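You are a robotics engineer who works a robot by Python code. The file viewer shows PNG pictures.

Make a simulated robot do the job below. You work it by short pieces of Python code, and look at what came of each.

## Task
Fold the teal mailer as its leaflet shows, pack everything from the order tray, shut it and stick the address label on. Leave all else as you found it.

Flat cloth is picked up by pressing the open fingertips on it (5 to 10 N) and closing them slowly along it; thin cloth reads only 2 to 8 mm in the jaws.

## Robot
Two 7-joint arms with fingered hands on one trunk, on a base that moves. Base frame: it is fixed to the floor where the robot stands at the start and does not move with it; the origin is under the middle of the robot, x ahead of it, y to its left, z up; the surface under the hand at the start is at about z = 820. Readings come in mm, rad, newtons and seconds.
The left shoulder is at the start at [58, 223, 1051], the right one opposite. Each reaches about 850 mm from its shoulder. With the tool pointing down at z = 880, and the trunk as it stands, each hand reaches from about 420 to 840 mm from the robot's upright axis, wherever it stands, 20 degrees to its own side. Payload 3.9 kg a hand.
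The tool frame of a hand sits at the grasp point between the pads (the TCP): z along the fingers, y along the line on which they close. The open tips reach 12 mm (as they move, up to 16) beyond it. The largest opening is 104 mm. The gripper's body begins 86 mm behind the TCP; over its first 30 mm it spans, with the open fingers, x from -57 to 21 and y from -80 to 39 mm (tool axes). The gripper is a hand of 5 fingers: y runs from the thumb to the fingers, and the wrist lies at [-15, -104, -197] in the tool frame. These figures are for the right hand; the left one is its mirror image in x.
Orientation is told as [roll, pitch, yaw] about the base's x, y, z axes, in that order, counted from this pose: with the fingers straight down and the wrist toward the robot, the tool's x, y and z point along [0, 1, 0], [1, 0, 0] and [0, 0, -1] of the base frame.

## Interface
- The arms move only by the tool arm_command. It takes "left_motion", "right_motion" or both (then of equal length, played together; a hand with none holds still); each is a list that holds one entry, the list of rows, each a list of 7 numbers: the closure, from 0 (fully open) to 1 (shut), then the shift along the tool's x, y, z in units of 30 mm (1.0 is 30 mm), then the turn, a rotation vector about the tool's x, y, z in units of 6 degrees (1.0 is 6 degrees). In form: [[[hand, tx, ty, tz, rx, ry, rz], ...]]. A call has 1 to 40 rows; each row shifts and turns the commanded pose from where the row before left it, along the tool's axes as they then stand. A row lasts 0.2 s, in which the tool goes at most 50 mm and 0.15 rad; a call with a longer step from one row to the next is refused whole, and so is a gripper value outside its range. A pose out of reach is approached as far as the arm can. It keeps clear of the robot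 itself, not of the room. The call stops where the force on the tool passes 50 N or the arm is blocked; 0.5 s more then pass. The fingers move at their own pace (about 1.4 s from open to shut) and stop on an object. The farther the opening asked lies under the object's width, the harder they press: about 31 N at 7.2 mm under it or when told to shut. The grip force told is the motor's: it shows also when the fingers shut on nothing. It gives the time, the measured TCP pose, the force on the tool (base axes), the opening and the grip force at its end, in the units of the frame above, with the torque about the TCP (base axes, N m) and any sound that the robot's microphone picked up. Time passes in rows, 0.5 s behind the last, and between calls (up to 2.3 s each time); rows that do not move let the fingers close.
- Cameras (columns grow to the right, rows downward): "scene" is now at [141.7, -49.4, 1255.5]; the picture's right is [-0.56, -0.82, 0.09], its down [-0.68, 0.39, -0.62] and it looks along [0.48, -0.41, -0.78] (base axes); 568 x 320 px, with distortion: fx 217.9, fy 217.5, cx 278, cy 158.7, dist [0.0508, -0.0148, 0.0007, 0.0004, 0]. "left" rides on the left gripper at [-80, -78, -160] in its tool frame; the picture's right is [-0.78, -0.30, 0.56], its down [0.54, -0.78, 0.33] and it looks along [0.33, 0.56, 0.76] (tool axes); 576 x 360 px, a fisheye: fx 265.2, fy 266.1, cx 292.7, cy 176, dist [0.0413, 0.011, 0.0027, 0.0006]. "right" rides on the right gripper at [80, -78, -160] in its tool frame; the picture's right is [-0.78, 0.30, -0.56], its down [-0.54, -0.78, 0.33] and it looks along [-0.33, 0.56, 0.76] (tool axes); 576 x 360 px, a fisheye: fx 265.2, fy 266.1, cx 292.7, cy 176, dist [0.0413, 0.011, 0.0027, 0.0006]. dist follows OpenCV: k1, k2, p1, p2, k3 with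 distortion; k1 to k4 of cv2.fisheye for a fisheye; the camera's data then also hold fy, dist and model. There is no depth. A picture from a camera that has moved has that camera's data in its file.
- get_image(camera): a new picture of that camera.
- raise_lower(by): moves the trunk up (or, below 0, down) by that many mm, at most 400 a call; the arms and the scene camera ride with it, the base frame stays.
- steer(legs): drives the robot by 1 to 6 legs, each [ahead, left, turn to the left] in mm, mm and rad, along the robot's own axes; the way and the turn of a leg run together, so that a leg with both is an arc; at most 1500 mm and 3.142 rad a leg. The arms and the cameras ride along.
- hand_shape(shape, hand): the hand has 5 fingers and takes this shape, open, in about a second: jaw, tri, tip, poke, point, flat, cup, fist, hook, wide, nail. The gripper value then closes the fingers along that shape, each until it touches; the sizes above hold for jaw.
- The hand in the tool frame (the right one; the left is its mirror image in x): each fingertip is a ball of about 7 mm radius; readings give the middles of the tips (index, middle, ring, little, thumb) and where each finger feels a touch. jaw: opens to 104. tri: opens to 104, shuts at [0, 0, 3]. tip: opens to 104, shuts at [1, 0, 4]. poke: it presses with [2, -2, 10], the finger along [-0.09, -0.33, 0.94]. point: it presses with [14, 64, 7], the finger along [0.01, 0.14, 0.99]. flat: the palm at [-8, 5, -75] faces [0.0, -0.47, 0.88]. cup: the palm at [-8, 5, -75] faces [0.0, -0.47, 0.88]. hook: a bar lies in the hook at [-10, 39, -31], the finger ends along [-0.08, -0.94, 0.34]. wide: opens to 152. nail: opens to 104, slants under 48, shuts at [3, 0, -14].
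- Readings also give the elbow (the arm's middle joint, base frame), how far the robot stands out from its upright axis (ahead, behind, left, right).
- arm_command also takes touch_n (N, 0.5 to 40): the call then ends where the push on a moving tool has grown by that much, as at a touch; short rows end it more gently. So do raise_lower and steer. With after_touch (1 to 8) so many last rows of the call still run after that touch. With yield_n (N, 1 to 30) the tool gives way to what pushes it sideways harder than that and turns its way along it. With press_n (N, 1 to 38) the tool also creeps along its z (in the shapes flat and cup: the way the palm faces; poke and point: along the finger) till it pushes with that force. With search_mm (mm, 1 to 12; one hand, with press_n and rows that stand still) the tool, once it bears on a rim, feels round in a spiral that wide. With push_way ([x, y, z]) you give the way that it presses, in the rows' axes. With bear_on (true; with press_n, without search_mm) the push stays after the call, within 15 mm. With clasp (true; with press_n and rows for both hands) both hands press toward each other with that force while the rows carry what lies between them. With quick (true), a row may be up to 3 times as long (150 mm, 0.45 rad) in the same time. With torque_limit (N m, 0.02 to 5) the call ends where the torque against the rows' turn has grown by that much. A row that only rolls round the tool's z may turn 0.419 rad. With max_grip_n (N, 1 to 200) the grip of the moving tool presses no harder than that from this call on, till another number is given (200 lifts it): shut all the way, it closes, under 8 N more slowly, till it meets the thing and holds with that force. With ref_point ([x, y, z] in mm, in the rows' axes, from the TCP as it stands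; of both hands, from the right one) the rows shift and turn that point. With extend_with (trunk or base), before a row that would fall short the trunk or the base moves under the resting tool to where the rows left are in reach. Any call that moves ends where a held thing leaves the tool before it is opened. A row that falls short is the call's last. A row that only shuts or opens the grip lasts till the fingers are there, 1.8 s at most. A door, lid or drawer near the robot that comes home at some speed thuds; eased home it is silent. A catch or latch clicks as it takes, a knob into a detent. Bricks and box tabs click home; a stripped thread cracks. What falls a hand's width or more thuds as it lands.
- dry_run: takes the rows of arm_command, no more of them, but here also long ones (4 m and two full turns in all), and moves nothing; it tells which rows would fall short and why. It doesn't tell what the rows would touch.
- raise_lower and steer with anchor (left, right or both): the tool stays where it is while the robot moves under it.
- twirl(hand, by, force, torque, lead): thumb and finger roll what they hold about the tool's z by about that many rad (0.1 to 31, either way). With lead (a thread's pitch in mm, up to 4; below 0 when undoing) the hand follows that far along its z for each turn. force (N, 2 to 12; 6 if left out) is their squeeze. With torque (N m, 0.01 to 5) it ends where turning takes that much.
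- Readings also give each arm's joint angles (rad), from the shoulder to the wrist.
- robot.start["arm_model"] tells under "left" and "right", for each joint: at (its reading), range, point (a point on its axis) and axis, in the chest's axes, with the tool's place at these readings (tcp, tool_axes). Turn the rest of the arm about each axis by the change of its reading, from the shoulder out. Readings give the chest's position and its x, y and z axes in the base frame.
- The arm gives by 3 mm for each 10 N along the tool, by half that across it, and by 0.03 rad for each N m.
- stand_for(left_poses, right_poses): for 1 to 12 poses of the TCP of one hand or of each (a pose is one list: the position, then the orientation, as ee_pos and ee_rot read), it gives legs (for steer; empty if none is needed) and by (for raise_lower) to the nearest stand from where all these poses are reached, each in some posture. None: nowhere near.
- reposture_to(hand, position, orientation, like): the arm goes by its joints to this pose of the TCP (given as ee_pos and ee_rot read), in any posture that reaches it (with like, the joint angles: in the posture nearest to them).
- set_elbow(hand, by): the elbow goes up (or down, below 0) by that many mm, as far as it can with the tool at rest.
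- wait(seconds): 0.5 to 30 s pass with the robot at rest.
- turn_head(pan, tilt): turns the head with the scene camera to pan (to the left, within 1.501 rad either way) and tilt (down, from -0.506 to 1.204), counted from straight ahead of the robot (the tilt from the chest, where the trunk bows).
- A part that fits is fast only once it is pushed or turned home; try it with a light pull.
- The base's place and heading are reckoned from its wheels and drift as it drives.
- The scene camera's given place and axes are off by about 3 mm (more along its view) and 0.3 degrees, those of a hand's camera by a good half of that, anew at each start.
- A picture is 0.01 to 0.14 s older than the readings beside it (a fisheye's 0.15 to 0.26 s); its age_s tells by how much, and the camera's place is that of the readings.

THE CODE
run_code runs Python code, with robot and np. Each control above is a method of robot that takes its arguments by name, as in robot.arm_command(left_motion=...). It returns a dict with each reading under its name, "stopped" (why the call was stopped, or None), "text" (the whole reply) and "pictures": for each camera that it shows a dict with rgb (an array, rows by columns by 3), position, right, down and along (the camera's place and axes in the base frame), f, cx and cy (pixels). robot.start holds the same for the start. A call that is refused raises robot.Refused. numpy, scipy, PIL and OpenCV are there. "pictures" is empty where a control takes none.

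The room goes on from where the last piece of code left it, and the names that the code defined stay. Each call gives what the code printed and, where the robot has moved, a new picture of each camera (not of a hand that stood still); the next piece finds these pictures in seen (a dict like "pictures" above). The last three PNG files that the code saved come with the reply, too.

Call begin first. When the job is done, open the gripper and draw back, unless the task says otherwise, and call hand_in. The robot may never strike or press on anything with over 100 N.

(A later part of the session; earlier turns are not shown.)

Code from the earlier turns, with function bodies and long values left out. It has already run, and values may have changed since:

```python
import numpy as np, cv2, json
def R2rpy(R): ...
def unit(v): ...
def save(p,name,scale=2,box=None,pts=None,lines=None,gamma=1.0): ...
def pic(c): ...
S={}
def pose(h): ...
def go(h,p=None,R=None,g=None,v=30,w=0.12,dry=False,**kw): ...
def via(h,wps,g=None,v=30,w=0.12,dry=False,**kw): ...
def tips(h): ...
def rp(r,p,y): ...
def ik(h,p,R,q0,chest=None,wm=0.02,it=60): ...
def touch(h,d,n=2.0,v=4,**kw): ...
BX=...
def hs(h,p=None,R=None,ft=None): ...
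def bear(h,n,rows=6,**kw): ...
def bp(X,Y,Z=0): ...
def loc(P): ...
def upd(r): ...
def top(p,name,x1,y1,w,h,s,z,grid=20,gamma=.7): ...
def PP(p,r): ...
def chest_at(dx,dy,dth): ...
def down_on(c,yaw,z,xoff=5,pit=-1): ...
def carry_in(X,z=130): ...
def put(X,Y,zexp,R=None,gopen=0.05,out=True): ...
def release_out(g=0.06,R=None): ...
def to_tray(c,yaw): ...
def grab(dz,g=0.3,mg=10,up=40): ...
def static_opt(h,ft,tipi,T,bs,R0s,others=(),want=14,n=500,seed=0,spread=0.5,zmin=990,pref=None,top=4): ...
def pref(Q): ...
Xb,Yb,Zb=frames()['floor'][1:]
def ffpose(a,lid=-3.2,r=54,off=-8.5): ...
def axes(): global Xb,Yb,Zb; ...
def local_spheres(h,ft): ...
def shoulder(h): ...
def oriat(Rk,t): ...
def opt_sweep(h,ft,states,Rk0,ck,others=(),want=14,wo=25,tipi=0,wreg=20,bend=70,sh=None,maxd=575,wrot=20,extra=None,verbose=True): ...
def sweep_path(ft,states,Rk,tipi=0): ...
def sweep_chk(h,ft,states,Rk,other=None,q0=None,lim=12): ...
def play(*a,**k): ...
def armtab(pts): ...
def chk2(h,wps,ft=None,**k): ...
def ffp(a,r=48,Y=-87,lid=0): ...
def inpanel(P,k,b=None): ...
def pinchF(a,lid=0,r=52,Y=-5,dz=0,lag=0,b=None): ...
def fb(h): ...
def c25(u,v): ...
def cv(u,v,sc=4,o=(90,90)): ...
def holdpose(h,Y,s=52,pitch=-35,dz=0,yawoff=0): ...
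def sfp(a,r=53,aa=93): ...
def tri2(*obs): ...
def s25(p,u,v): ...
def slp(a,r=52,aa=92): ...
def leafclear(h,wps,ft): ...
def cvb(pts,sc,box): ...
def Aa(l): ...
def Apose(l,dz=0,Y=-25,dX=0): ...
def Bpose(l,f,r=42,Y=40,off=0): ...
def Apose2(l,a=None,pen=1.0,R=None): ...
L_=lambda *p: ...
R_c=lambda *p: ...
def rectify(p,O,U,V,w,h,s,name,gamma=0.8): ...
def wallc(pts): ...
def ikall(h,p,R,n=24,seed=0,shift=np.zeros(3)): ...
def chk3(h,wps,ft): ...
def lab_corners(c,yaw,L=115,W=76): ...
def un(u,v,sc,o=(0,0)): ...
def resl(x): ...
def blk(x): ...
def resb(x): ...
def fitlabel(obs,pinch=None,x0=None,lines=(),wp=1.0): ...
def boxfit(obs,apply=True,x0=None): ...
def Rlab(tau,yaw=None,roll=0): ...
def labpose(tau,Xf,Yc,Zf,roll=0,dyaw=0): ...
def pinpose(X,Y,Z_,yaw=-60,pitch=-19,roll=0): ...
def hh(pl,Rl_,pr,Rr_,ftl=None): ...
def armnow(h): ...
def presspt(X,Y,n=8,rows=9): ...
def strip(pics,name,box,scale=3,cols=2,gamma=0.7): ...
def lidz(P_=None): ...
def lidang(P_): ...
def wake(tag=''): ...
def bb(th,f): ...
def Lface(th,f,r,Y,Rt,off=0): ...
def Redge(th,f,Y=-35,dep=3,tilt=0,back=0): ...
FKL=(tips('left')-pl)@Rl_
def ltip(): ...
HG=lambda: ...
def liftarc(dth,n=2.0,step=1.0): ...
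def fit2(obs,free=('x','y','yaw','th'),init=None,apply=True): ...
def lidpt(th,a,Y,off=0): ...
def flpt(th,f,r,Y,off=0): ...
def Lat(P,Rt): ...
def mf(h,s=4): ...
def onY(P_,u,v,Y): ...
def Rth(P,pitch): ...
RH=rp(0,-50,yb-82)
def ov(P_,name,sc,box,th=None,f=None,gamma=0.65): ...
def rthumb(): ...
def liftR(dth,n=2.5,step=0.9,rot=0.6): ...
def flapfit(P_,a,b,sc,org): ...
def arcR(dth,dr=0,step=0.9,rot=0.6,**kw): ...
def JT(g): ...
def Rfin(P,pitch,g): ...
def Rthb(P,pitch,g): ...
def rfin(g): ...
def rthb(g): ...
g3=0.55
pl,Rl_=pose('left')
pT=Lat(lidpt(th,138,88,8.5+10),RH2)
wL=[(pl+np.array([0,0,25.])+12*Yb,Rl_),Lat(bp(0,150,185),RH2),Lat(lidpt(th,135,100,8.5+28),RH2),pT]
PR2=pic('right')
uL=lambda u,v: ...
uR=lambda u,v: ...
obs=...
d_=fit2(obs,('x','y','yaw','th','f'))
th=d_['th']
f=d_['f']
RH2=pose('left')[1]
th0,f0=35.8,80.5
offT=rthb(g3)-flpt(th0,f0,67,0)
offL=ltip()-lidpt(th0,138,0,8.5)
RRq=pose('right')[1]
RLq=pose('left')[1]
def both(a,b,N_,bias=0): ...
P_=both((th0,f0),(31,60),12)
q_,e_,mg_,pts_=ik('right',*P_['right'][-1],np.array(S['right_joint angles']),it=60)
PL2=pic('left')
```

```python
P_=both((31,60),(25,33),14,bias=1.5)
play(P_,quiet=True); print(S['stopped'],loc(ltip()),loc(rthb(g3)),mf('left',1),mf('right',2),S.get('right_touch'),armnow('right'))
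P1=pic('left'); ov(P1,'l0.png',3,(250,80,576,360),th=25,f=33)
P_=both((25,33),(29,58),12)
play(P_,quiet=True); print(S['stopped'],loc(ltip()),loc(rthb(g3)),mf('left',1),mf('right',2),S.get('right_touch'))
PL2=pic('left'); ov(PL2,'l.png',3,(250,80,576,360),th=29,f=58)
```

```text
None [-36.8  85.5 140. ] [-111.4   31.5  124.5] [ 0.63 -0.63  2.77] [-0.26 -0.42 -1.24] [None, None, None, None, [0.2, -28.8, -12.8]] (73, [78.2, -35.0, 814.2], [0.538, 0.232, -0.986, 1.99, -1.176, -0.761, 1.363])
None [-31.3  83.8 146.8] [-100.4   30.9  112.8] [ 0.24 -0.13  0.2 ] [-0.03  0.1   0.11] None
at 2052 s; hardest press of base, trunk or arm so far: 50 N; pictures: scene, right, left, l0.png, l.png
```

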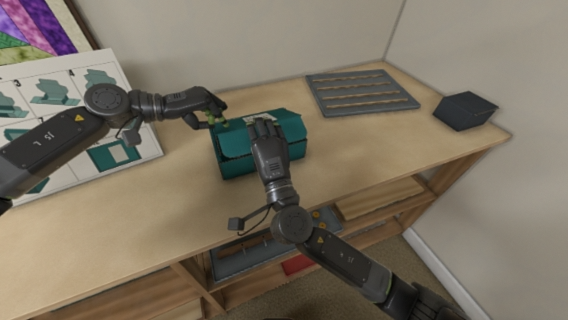

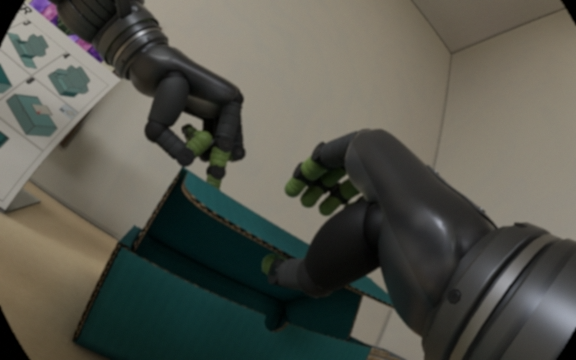

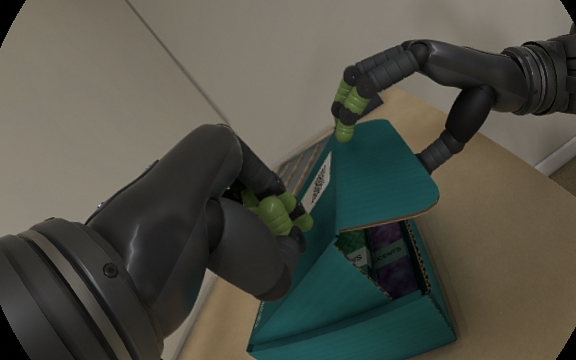

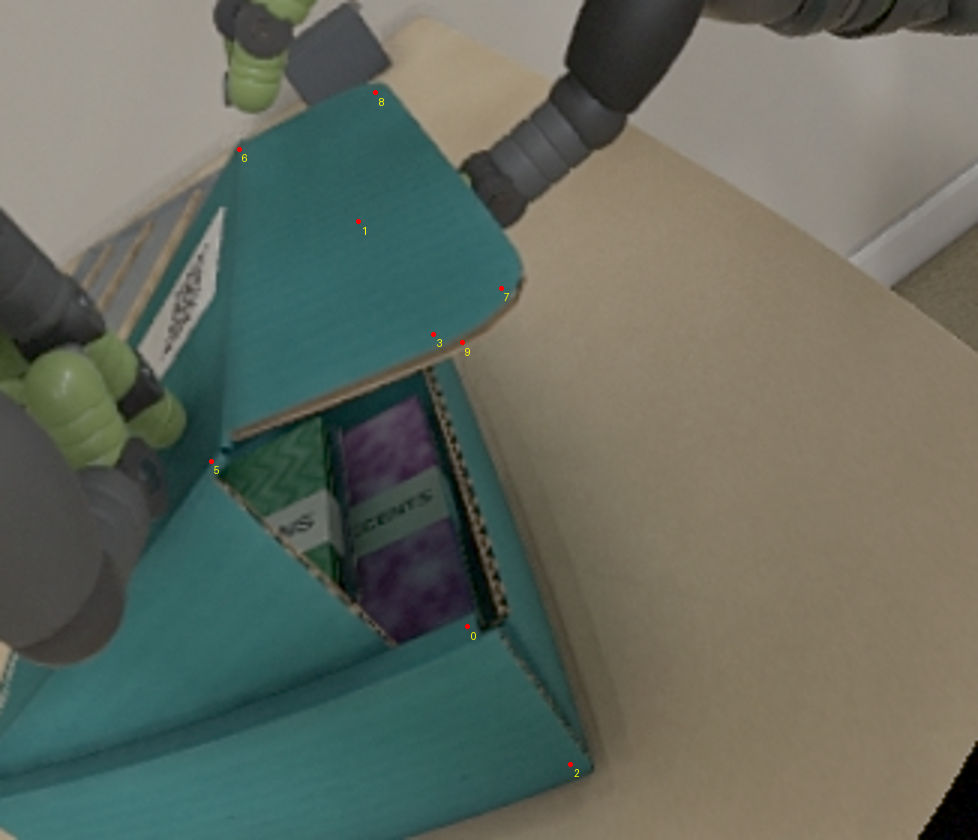

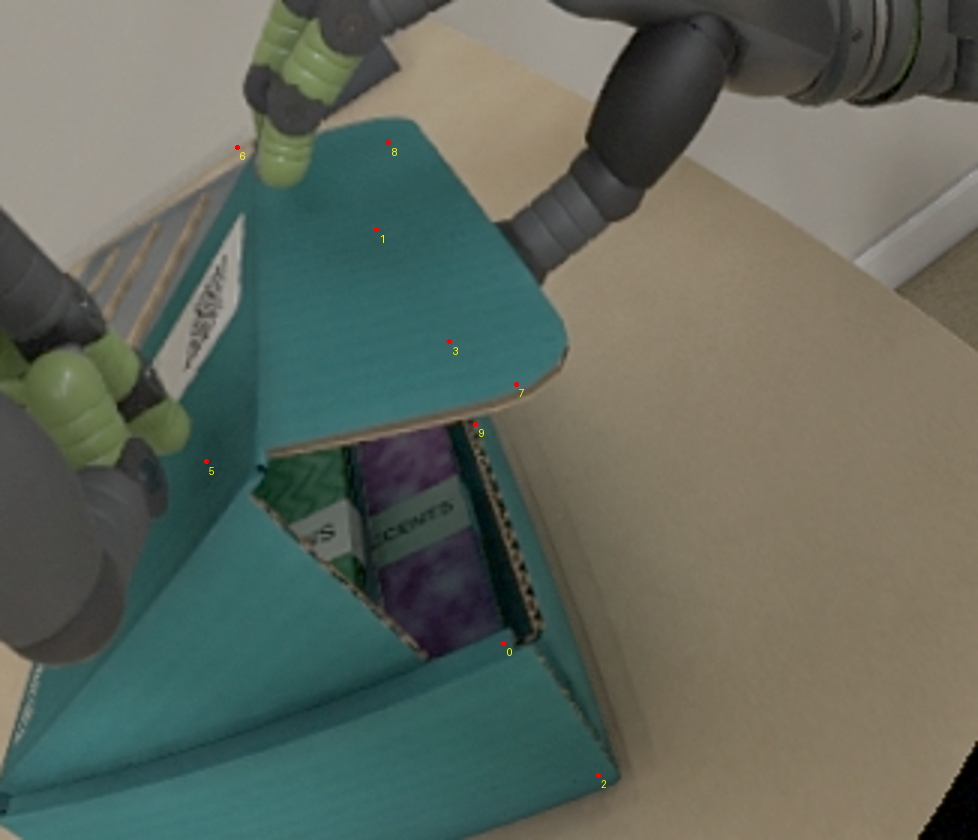

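```python
uL=lambda u,v: un(u,v,3,(250,80))
PR2=pic('right'); save(PR2,'r.png',3,(40,120,400,360),gamma=0.6)
obs=[(PL2,(-85.5,122,76),uL(535,634)),(PL2,(-83.5,126,-1),uL(619,774)),(PL2,(83,126,76),uL(-4,813)),(PL2,('lid',None,114.5),uL(260,468)),(PL2,('lid',None,-114.5),uL(255,140)),(PL2,('fl',67,96),uL(565,330)),(PL2,('fl',67,-96),uL(414,122))]
d_=fit2(obs,('x','y','yaw','th','f'),init=dict(th=24,f=45))
pl,Rl_=pose('left')
wL=[(pl+np.array([0,0,15.])+8*Xb,Rl_),Lat(bp(5,150,165),RH),Lat(bp(5,135,115),RH),Lat(bp(5,125,76+14),RH)]
chk2('left',wL,FKL,lim=6,other=hs('right'))
via('left',wL,v=12,w=0.06,quiet=True); robot.wait(seconds=0.5)
PL2=pic('left'); PR2=pic('right')
ov(PL2,'l.png',4,(250,40,540,330)); save(PR2,'r.png',9,(85,190,185,280),pts=[ltip(),ltip()-(loc(ltip())[2]-76)*Zb,bp(5,126,76),bp(5,116,76),bp(-85,123,76)],gamma=0.6)
```

```text
{'x': 628.4, 'y': -83.0, 'yaw': -23.5, 'th': 26.4, 'f': 44.2} res [ 0.  -2.3  0.8  1.7  1.   0.3 -0.3 -0.1  2.   2.4 -0.6  1.7 -1.5 -2.5]
   9 [686.  31. 913.] ik 0 tL:tip0 6 | lid:f0 4 | fL:f0 1,tip0 1
n 10 ik worst 0.0 margin 0.84 elbow zmin 978 end elbow [621. 501. 978.]
   arm-table clearance min 87
at 2056 s; hardest press of base, trunk or arm so far: 50 N; pictures: scene, left, l.png, r.png
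```

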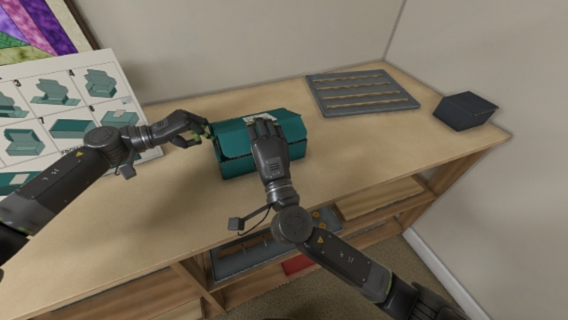

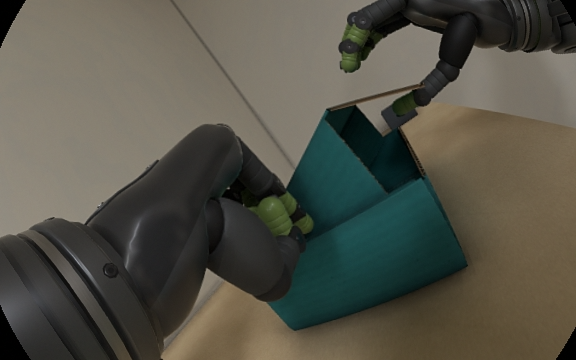

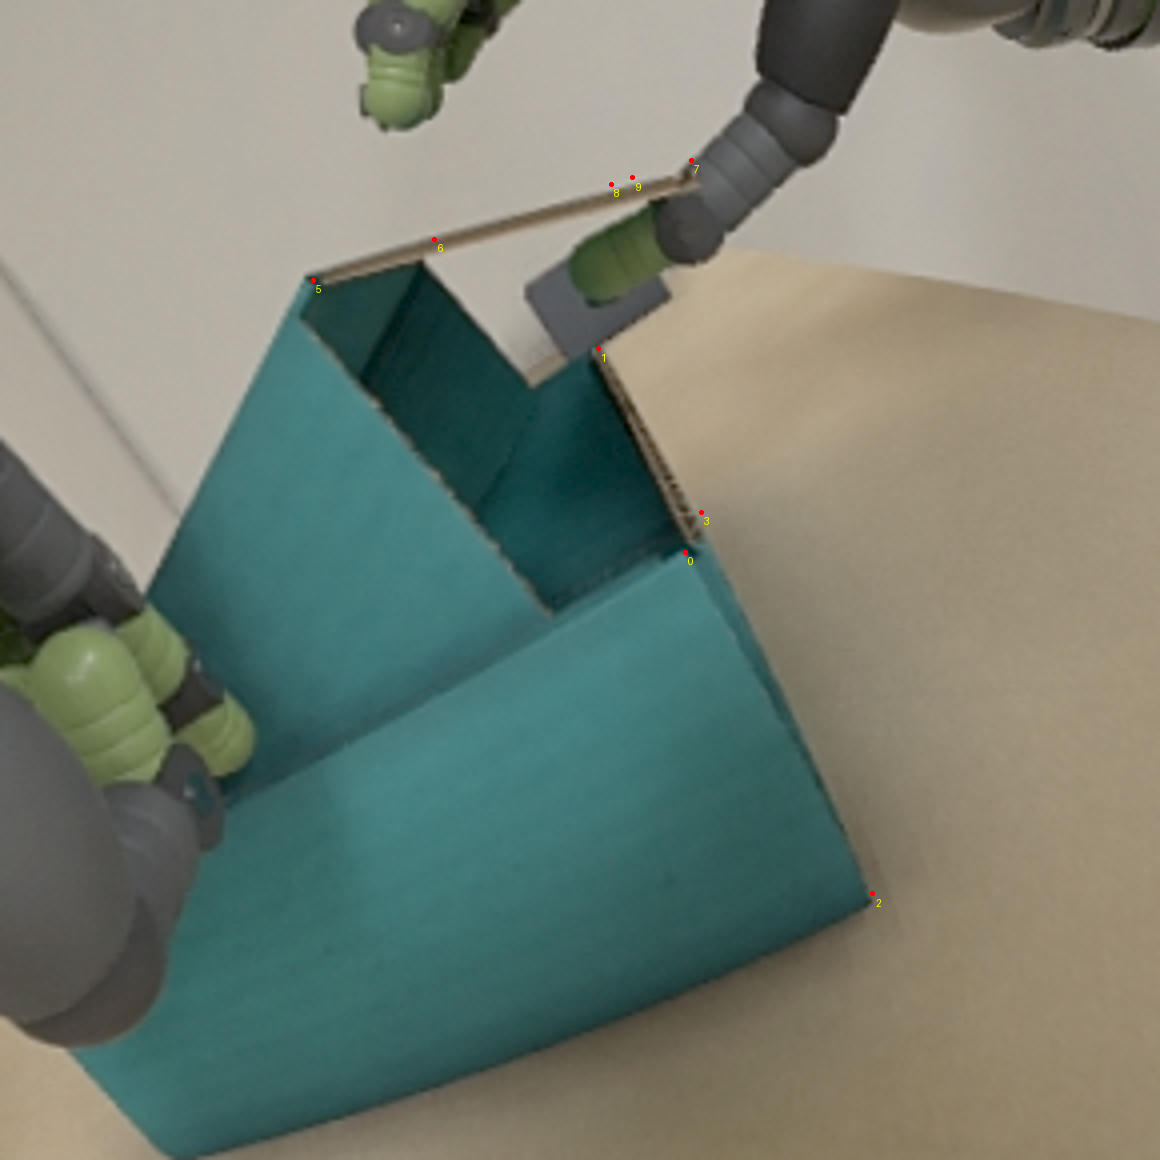

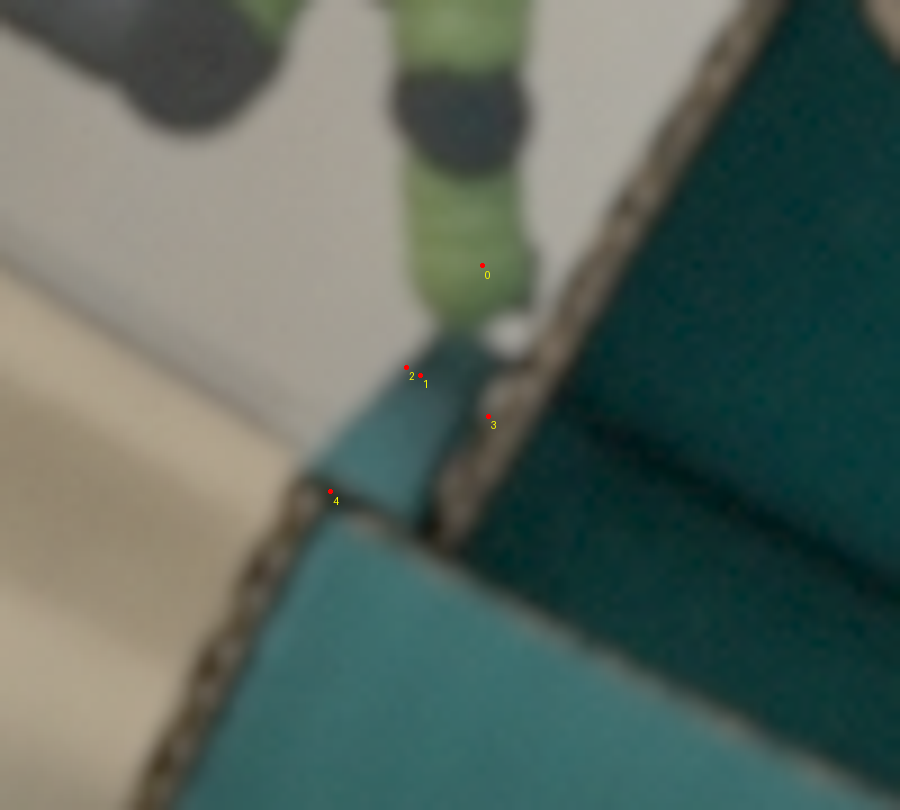

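```python
touch('left',np.array([0,0,-14.]),n=2.5,v=1.5,quiet=True); print(loc(ltip()),S.get('left_touch'))
Rl_=pose('left')[1]
bear('left',8,rows=8,push_way=(Rl_.T@np.array([0,0,-1.])).tolist()); print(loc(ltip()),mf('left',1),mf('right',1))
P1=pic('left')
pr,Rq=pose('right')
wR=[(pr-8*Zb-4*Xb,Rq),(pr-14*Zb-45*Xb,Rq)]
for w_ in wR:
    q_,e_,mg_,pts_=ik('right',*w_,np.array(S['right_joint angles']),it=60); print('tab',round(armtab(pts_)))
via('right',wR,v=3,quiet=True); print(loc(rthb(g3)),loc(rfin(g3)),mf('right',2))
PL2=pic('left'); ov(P1,'l0.png',3,(250,40,540,330)); ov(PL2,'l.png',4,(250,40,540,330))
```

```text
[  3.1 124.8  82.4] [[-2.9, -4.0, 6.6], None, None, None, None]
  | left_mean force: [0.62, 1.62, 5.21]
  | left_still pressing with: 8
  | left_touch: [[-2.4, -1.2, 6.9], -, -, -, -]
  | right_mean force: [0.13, 0.0, -0.14]
  | left joints allow a turn about the tool's z of: [6.283, -4.189]
  | hardest press of base, trunk or arm so far: 50 N
  | stops so far: 1
left [685.4, 32.2, 901.9] rpy [0.6, -50.5, -107.5] F [0.4, 2.9, 7.8] w 0.0 g 0.1
[  4.  125.3  78.4] [-0.15  0.94  8.46] [ 0.05 -0.13 -0.05]
tab 51
tab 62
[-138.4   29.   100.1] [-122.4   28.5  157.7] [-0.06 -0.14  0.01]
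at 2068 s; hardest press of base, trunk or arm so far: 50 N; pictures: scene, right, left, l0.png, l.png
```

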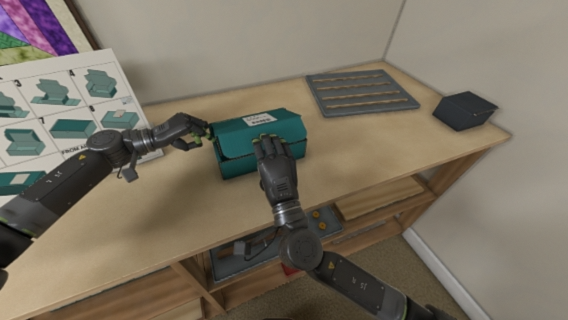

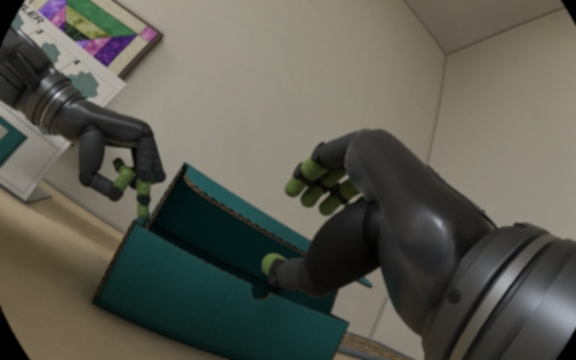

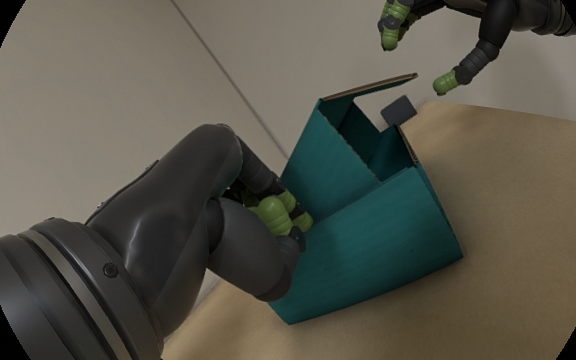

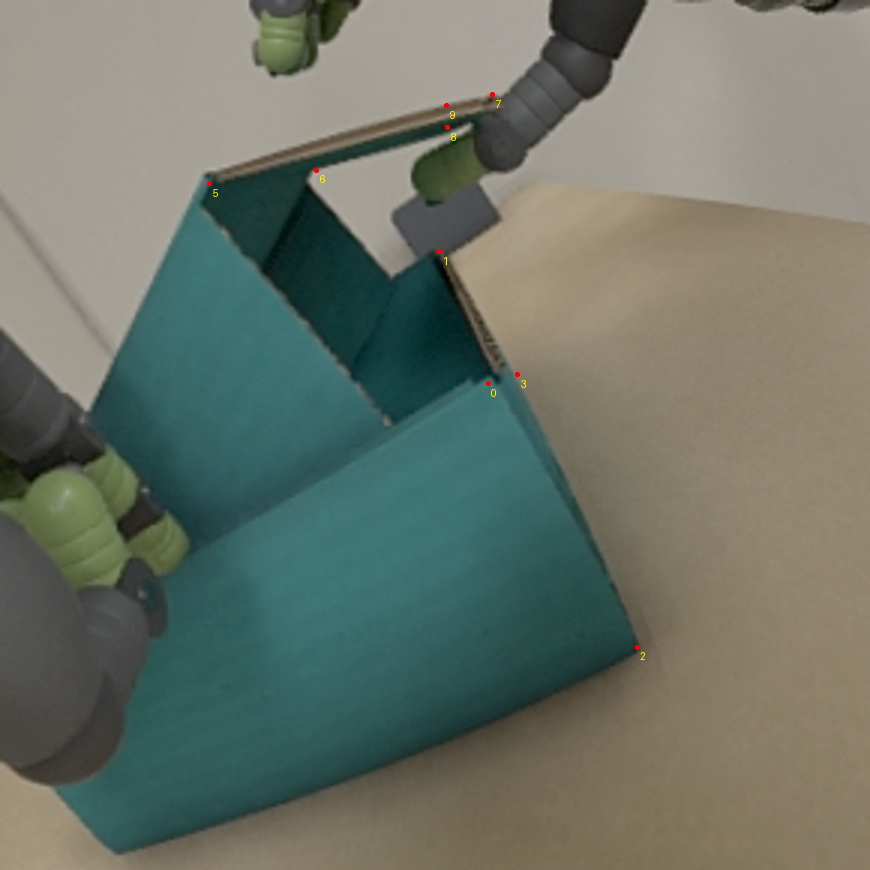

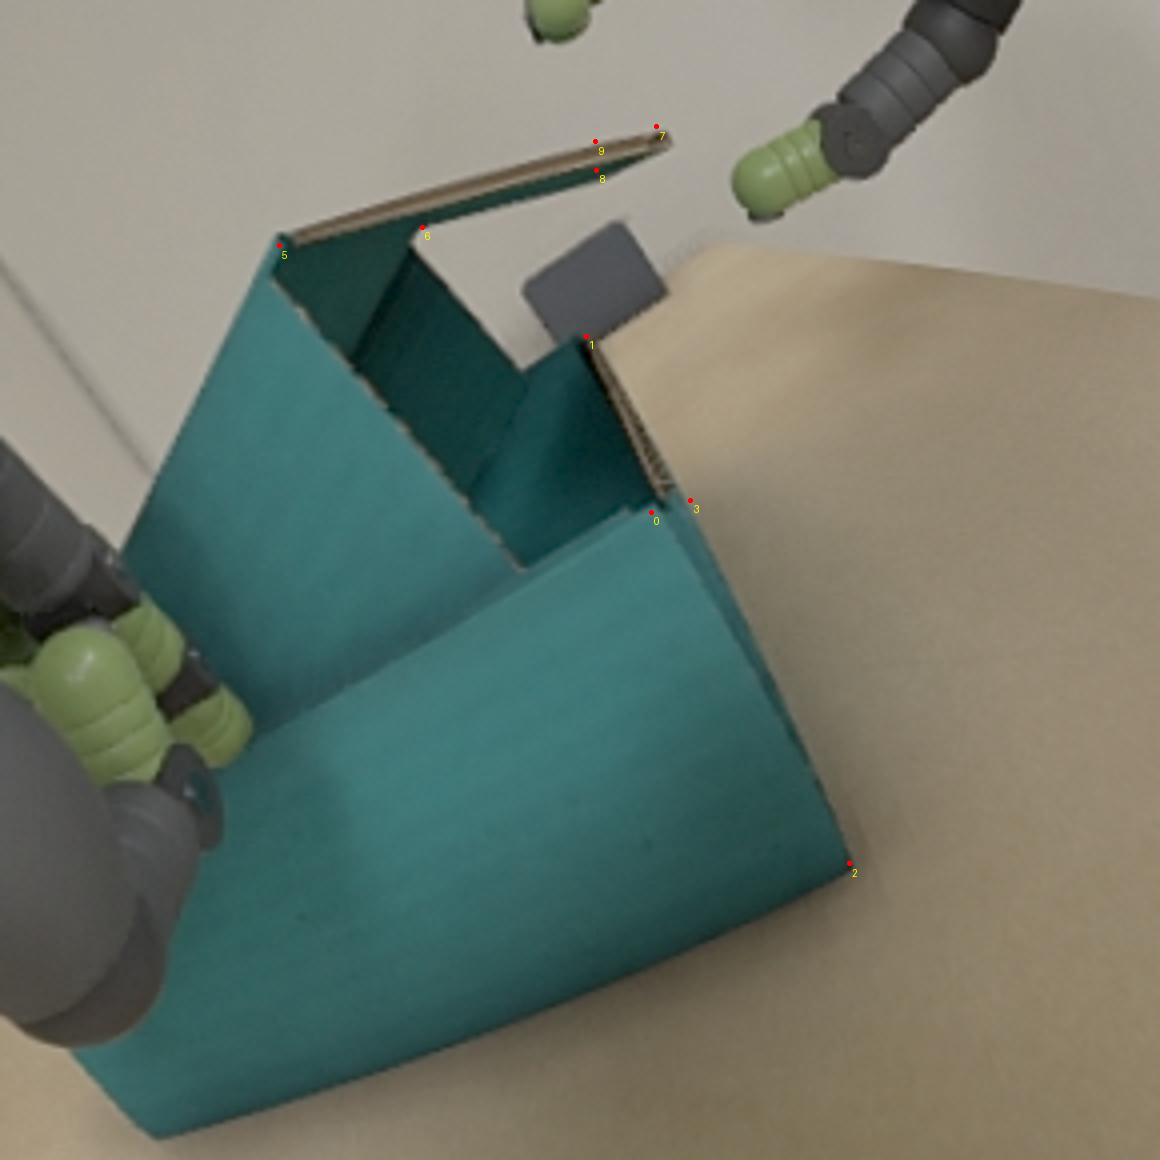

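```python
th,f=flapfit(PL2,(290,239),(620,153),4,(250,40)); BX.update(lid=90-th,fF=f)
Ttip=onY(PL2,*un(668,140,4,(250,40)),98); print('tip',Ttip,'wall',onY(PL2,*un(667,490,4,(250,40)),122),loc(flpt(th,f,67,0)))
g4=0.3; thR=JT(g4)[1]+np.array([0.3,0,0]); print(thR)
T_=flpt(th,f,67,0,1.5); dH=unit(HG()-T_)
pS=Rth(T_-dH*(7+8),-70)
pr,Rq=pose('right')
go('right',pr-12*Xb+18*Zb,rp(0,-72,BX['yaw']),g=g3,v=6,quiet=True)
go('right',*Rth(T_-dH*(7+22),-70),g=g4,v=5,quiet=True)
go('right',*pS,g=g4,v=3,quiet=True); robot.wait(seconds=0.5); print(loc(rthumb()),loc(tips('right')[4]),armnow('right'))
PL2=pic('left'); PR2=pic('right'); ov(PL2,'l.png',5,(300,20,500,200)); save(PR2,'r.png',4,(100,170,400,360),pts=[rthumb(),bp(-85.5,0,76),bp(-85.5,11,76),bp(-85.5,-11,76),bp(-85.5,123,76),T_],gamma=0.55)
```

```text
E [-57.3 109.  145.5] B [-110.9  109.   124.5] theta 26.3 f 47.7 L 155.9
tip [-120.1   98.   121.7] wall [-86.9 122.   77.2] [-118.9    0.   120.2]
[  0.3 -43.1   2.5]
[-133.2    0.8  125. ] [-133.1    0.7  123.6] (110, [53.4, -67.2, 828.8], [0.562, 0.351, -0.937, 2.154, -0.846, -0.801, 1.164])
at 2074 s; hardest press of base, trunk or arm so far: 50 N; pictures: scene, right, l.png, r.png
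```

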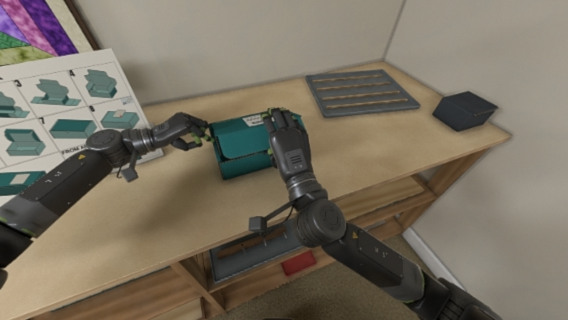

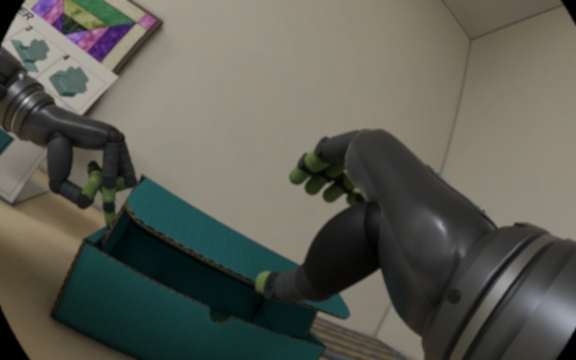

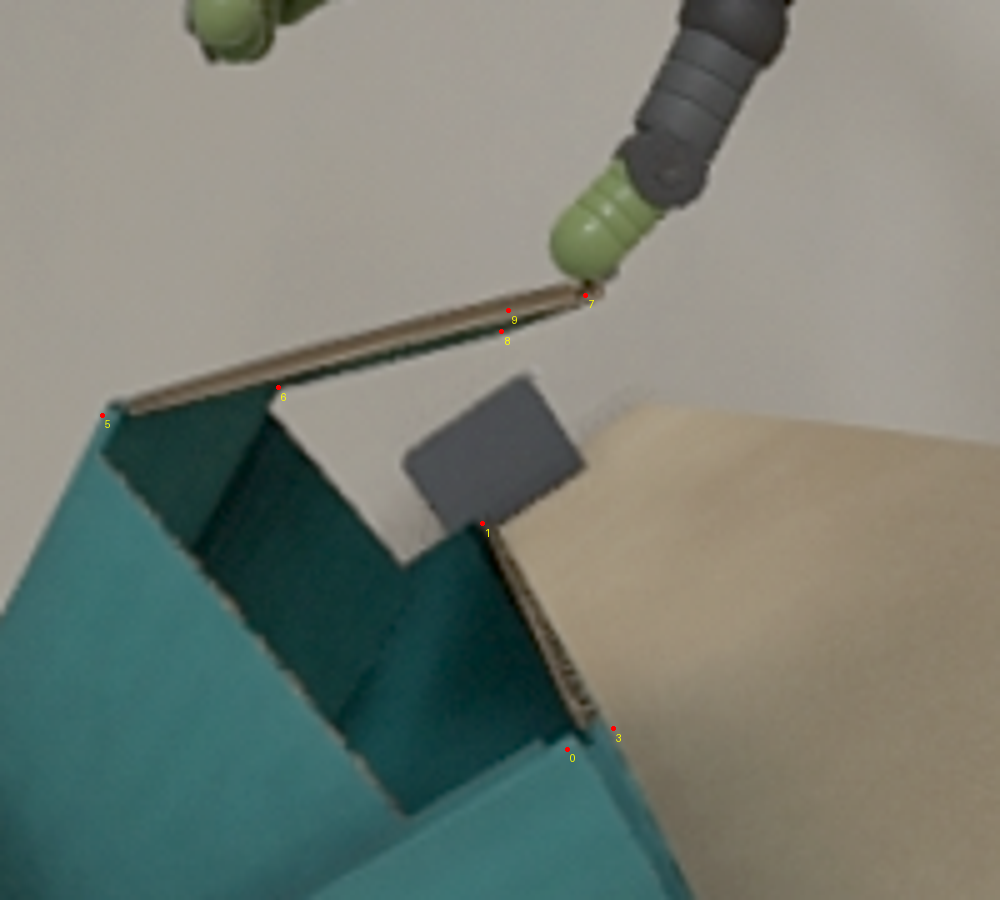

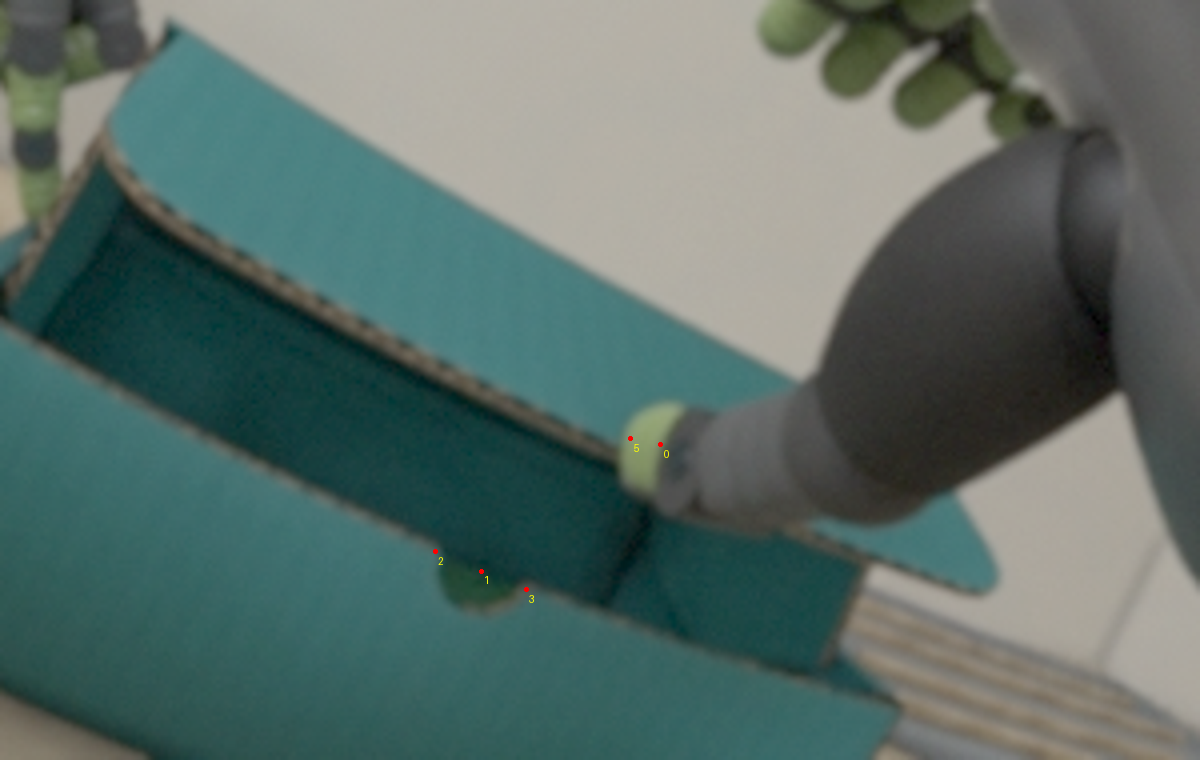

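```python
def ballpos(th_,f_,cz=-2.5,cx=0):
    T_=flpt(th_,f_,67,0,1.5); return T_-unit(HG()-T_)*7+cz*Zb+cx*Xb
go('right',*Rth(ballpos(th,f)-dH*5,-70),g=g4,v=2,quiet=True)
fs=np.linspace(f,70,11)
path=[Rth(ballpos(th,f)-dH*2.5,-70)]+[Rth(ballpos(th,f_),-70) for f_ in fs]
play({'right':path},quiet=True); print(loc(rthumb()),mf('right',1),S.get('right_touch'),loc(ltip()))
P1=pic('left'); ov(P1,'l0.png',4,(300,40,500,220),th=th,f=70)
if S.get('right_touch') and S['right_touch'][4]:
    path=[Rth(ballpos(th,f_),-70) for f_ in np.linspace(72,86,8)]
    play({'right':path},quiet=True); print(loc(rthumb()),mf('right',1),S.get('right_touch'),loc(ltip()),armnow('right'))
PL2=pic('left'); ov(PL2,'l.png',6,(300,60,470,210),th=th,f=86)
```

```text
[-111.6   -1.6   96.7] [ 0.23 -0.2  -0.08] None [  4.4 125.5  78.3]
at 2079 s; hardest press of base, trunk or arm so far: 50 N; pictures: scene, right, l0.png, l.png
```

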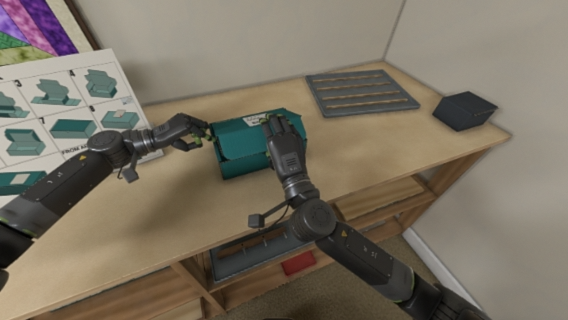

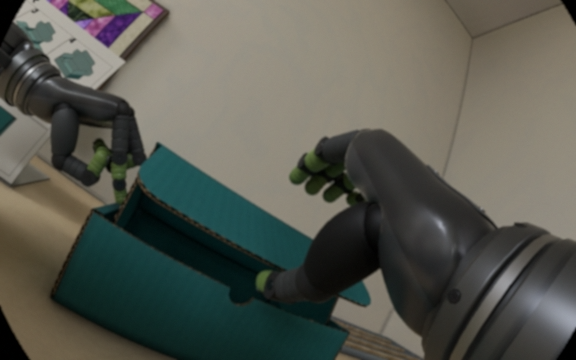

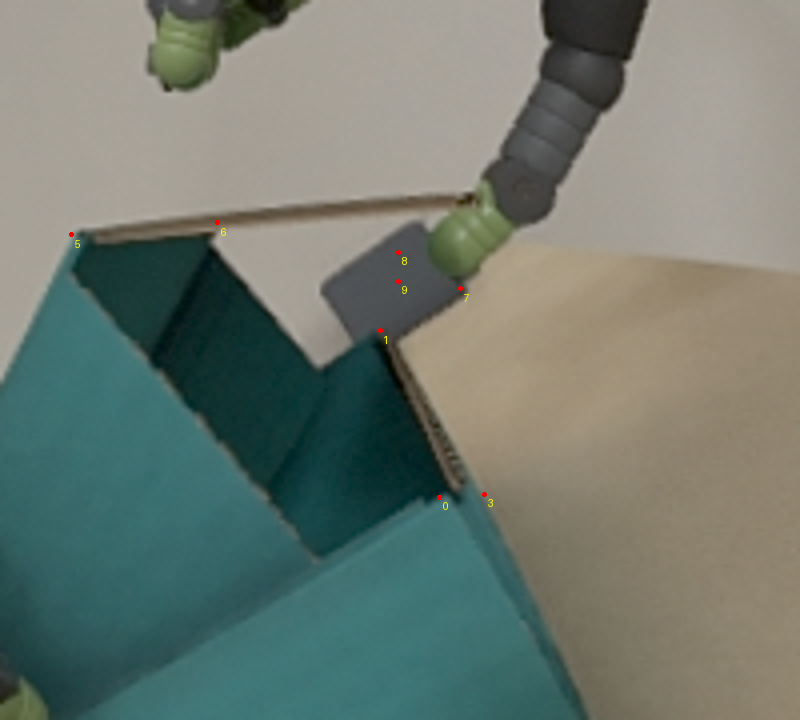

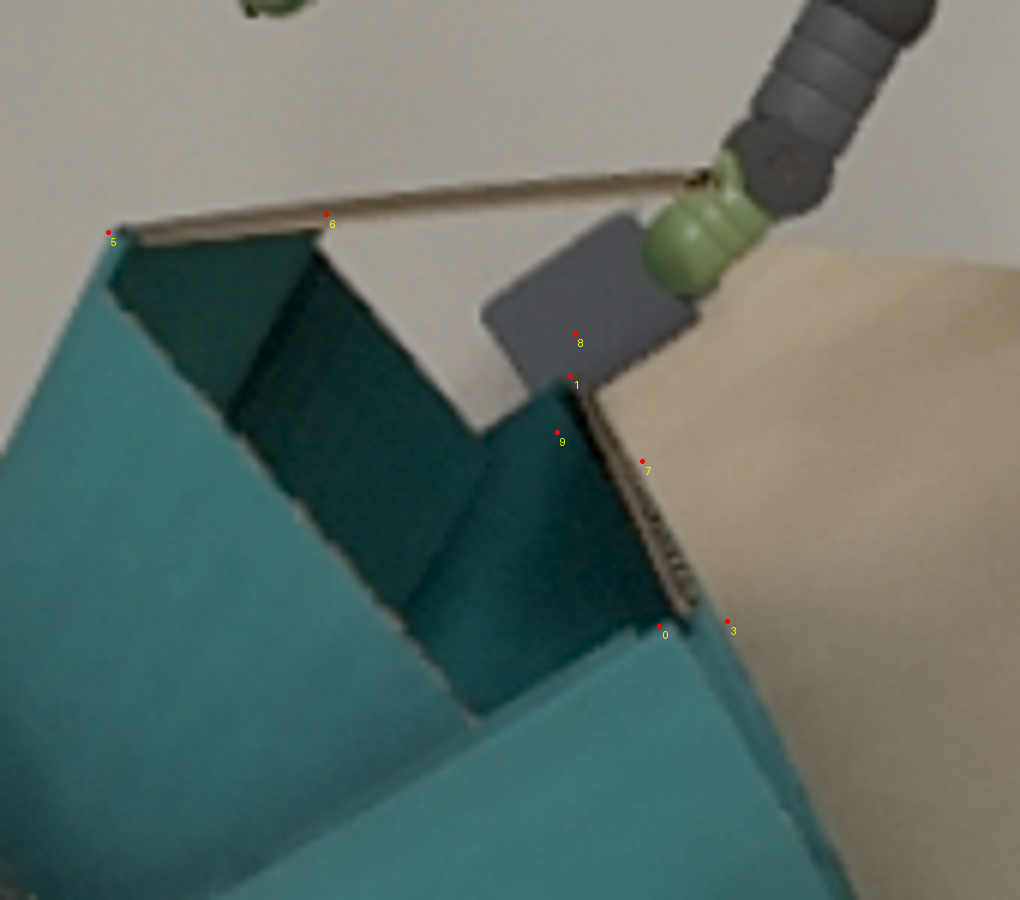

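```python
th,f=flapfit(PL2,(135,236),(640,184),6,(300,60))
t0=rthumb()
via('right',[Rth(t0-24*Xb-1*Zb,-70),Rth(t0-24*Xb+30*Zb,-66),Rth(flpt(th,f,56,0,8.5+9),-62)],g=g4,v=5,w=0.04,quiet=True)
P1=pic('left'); ov(P1,'l0.png',4,(300,20,500,200),th=th,f=f)
fs=list(np.linspace(f-6,80,15))
path=[Rth(flpt(th+2.0*min(1,i/10),f_,56,0,7.5),-62-4*i/14) for i,f_ in enumerate(fs)]
play({'right':path},quiet=True); print(loc(rthumb()),mf('right',1),S.get('right_touch'),loc(ltip()),armnow('right'))
PL2=pic('left'); ov(PL2,'l.png',6,(300,60,470,210),th=th+2,f=80)
```

```text
E [-57.7 109.  143.1] B [-107.5  109.   114.6] theta 25.4 f 55.2 L 155.2
[-96.   -0.6 106.2] [-0.64 -0.39  0.65] None [  4.4 125.6  78.3] (93, [81.1, -73.4, 837.1], [0.637, 0.305, -0.935, 2.012, -0.757, -0.78, 1.159])
at 2087 s; hardest press of base, trunk or arm so far: 50 N; pictures: scene, right, l0.png, l.png
```

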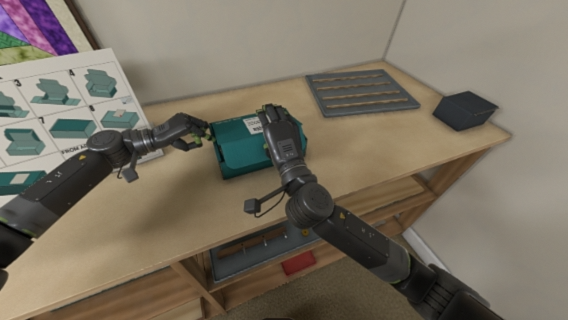

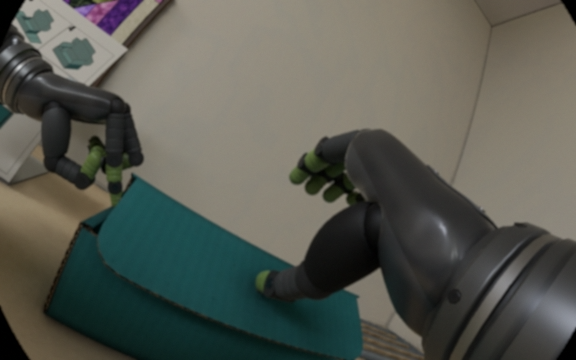

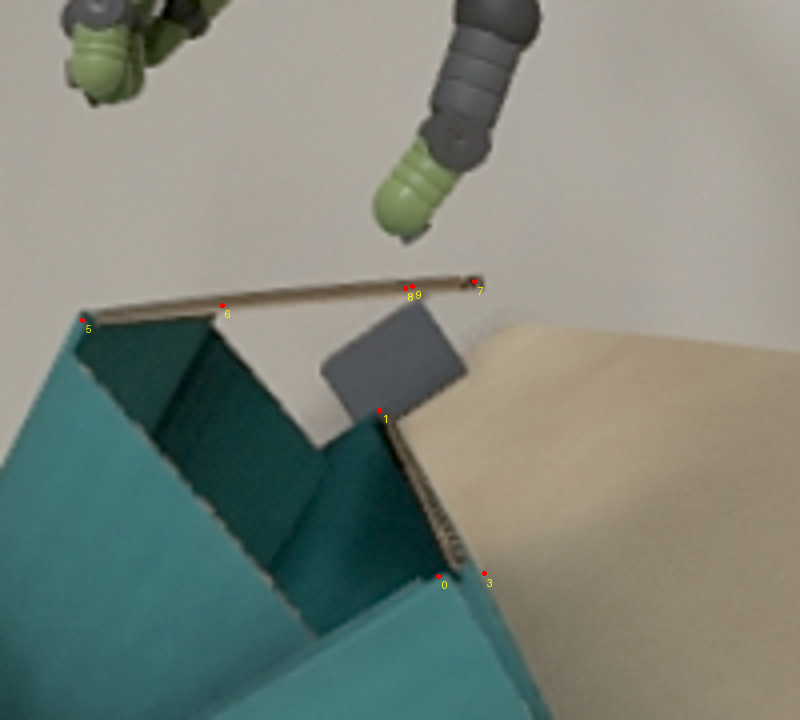

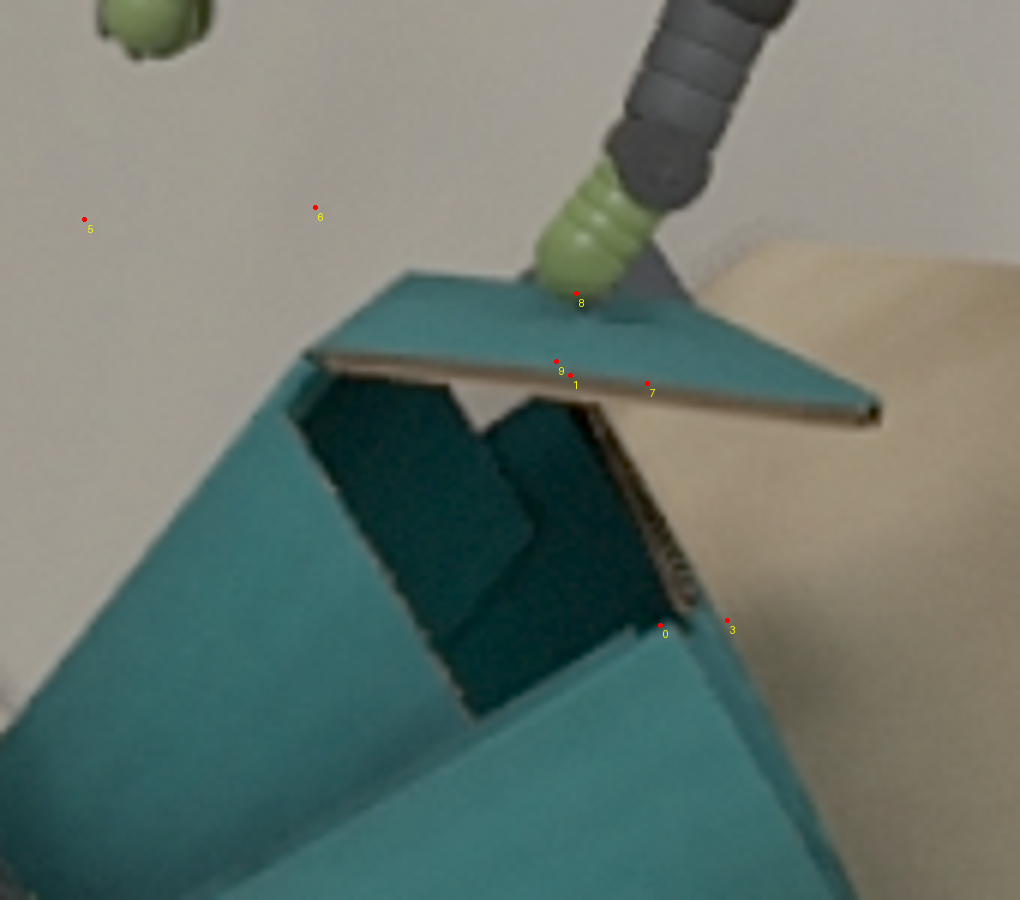

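```python
t0=rthumb(); print(flapfit(PL2,(325,360),(800,413),6,(300,60)))
via('right',[Rth(t0-12*Xb+14*Zb,-66),Rth(t0-50*Xb+16*Zb+20*Yb,-66)],g=g4,v=4,w=0.04,quiet=True)
robot.wait(seconds=1)
PL2=pic('left'); ov(PL2,'l.png',4,(290,40,540,290),th=20,f=57); print(loc(rthumb()),mf('left',1),loc(ltip()))
```

```text
E [-67.  109.  118.6] B [-108.4  109.    83.8] theta 15.7 f 55.8 L 155.3
(np.float64(15.727503741904254), np.float64(55.7772315076125))
[-145.4   20.5  121.4] [-0.23  1.96  8.2 ] [  4.4 125.7  78. ]
at 2092 s; hardest press of base, trunk or arm so far: 50 N; pictures: scene, right, l.png
```

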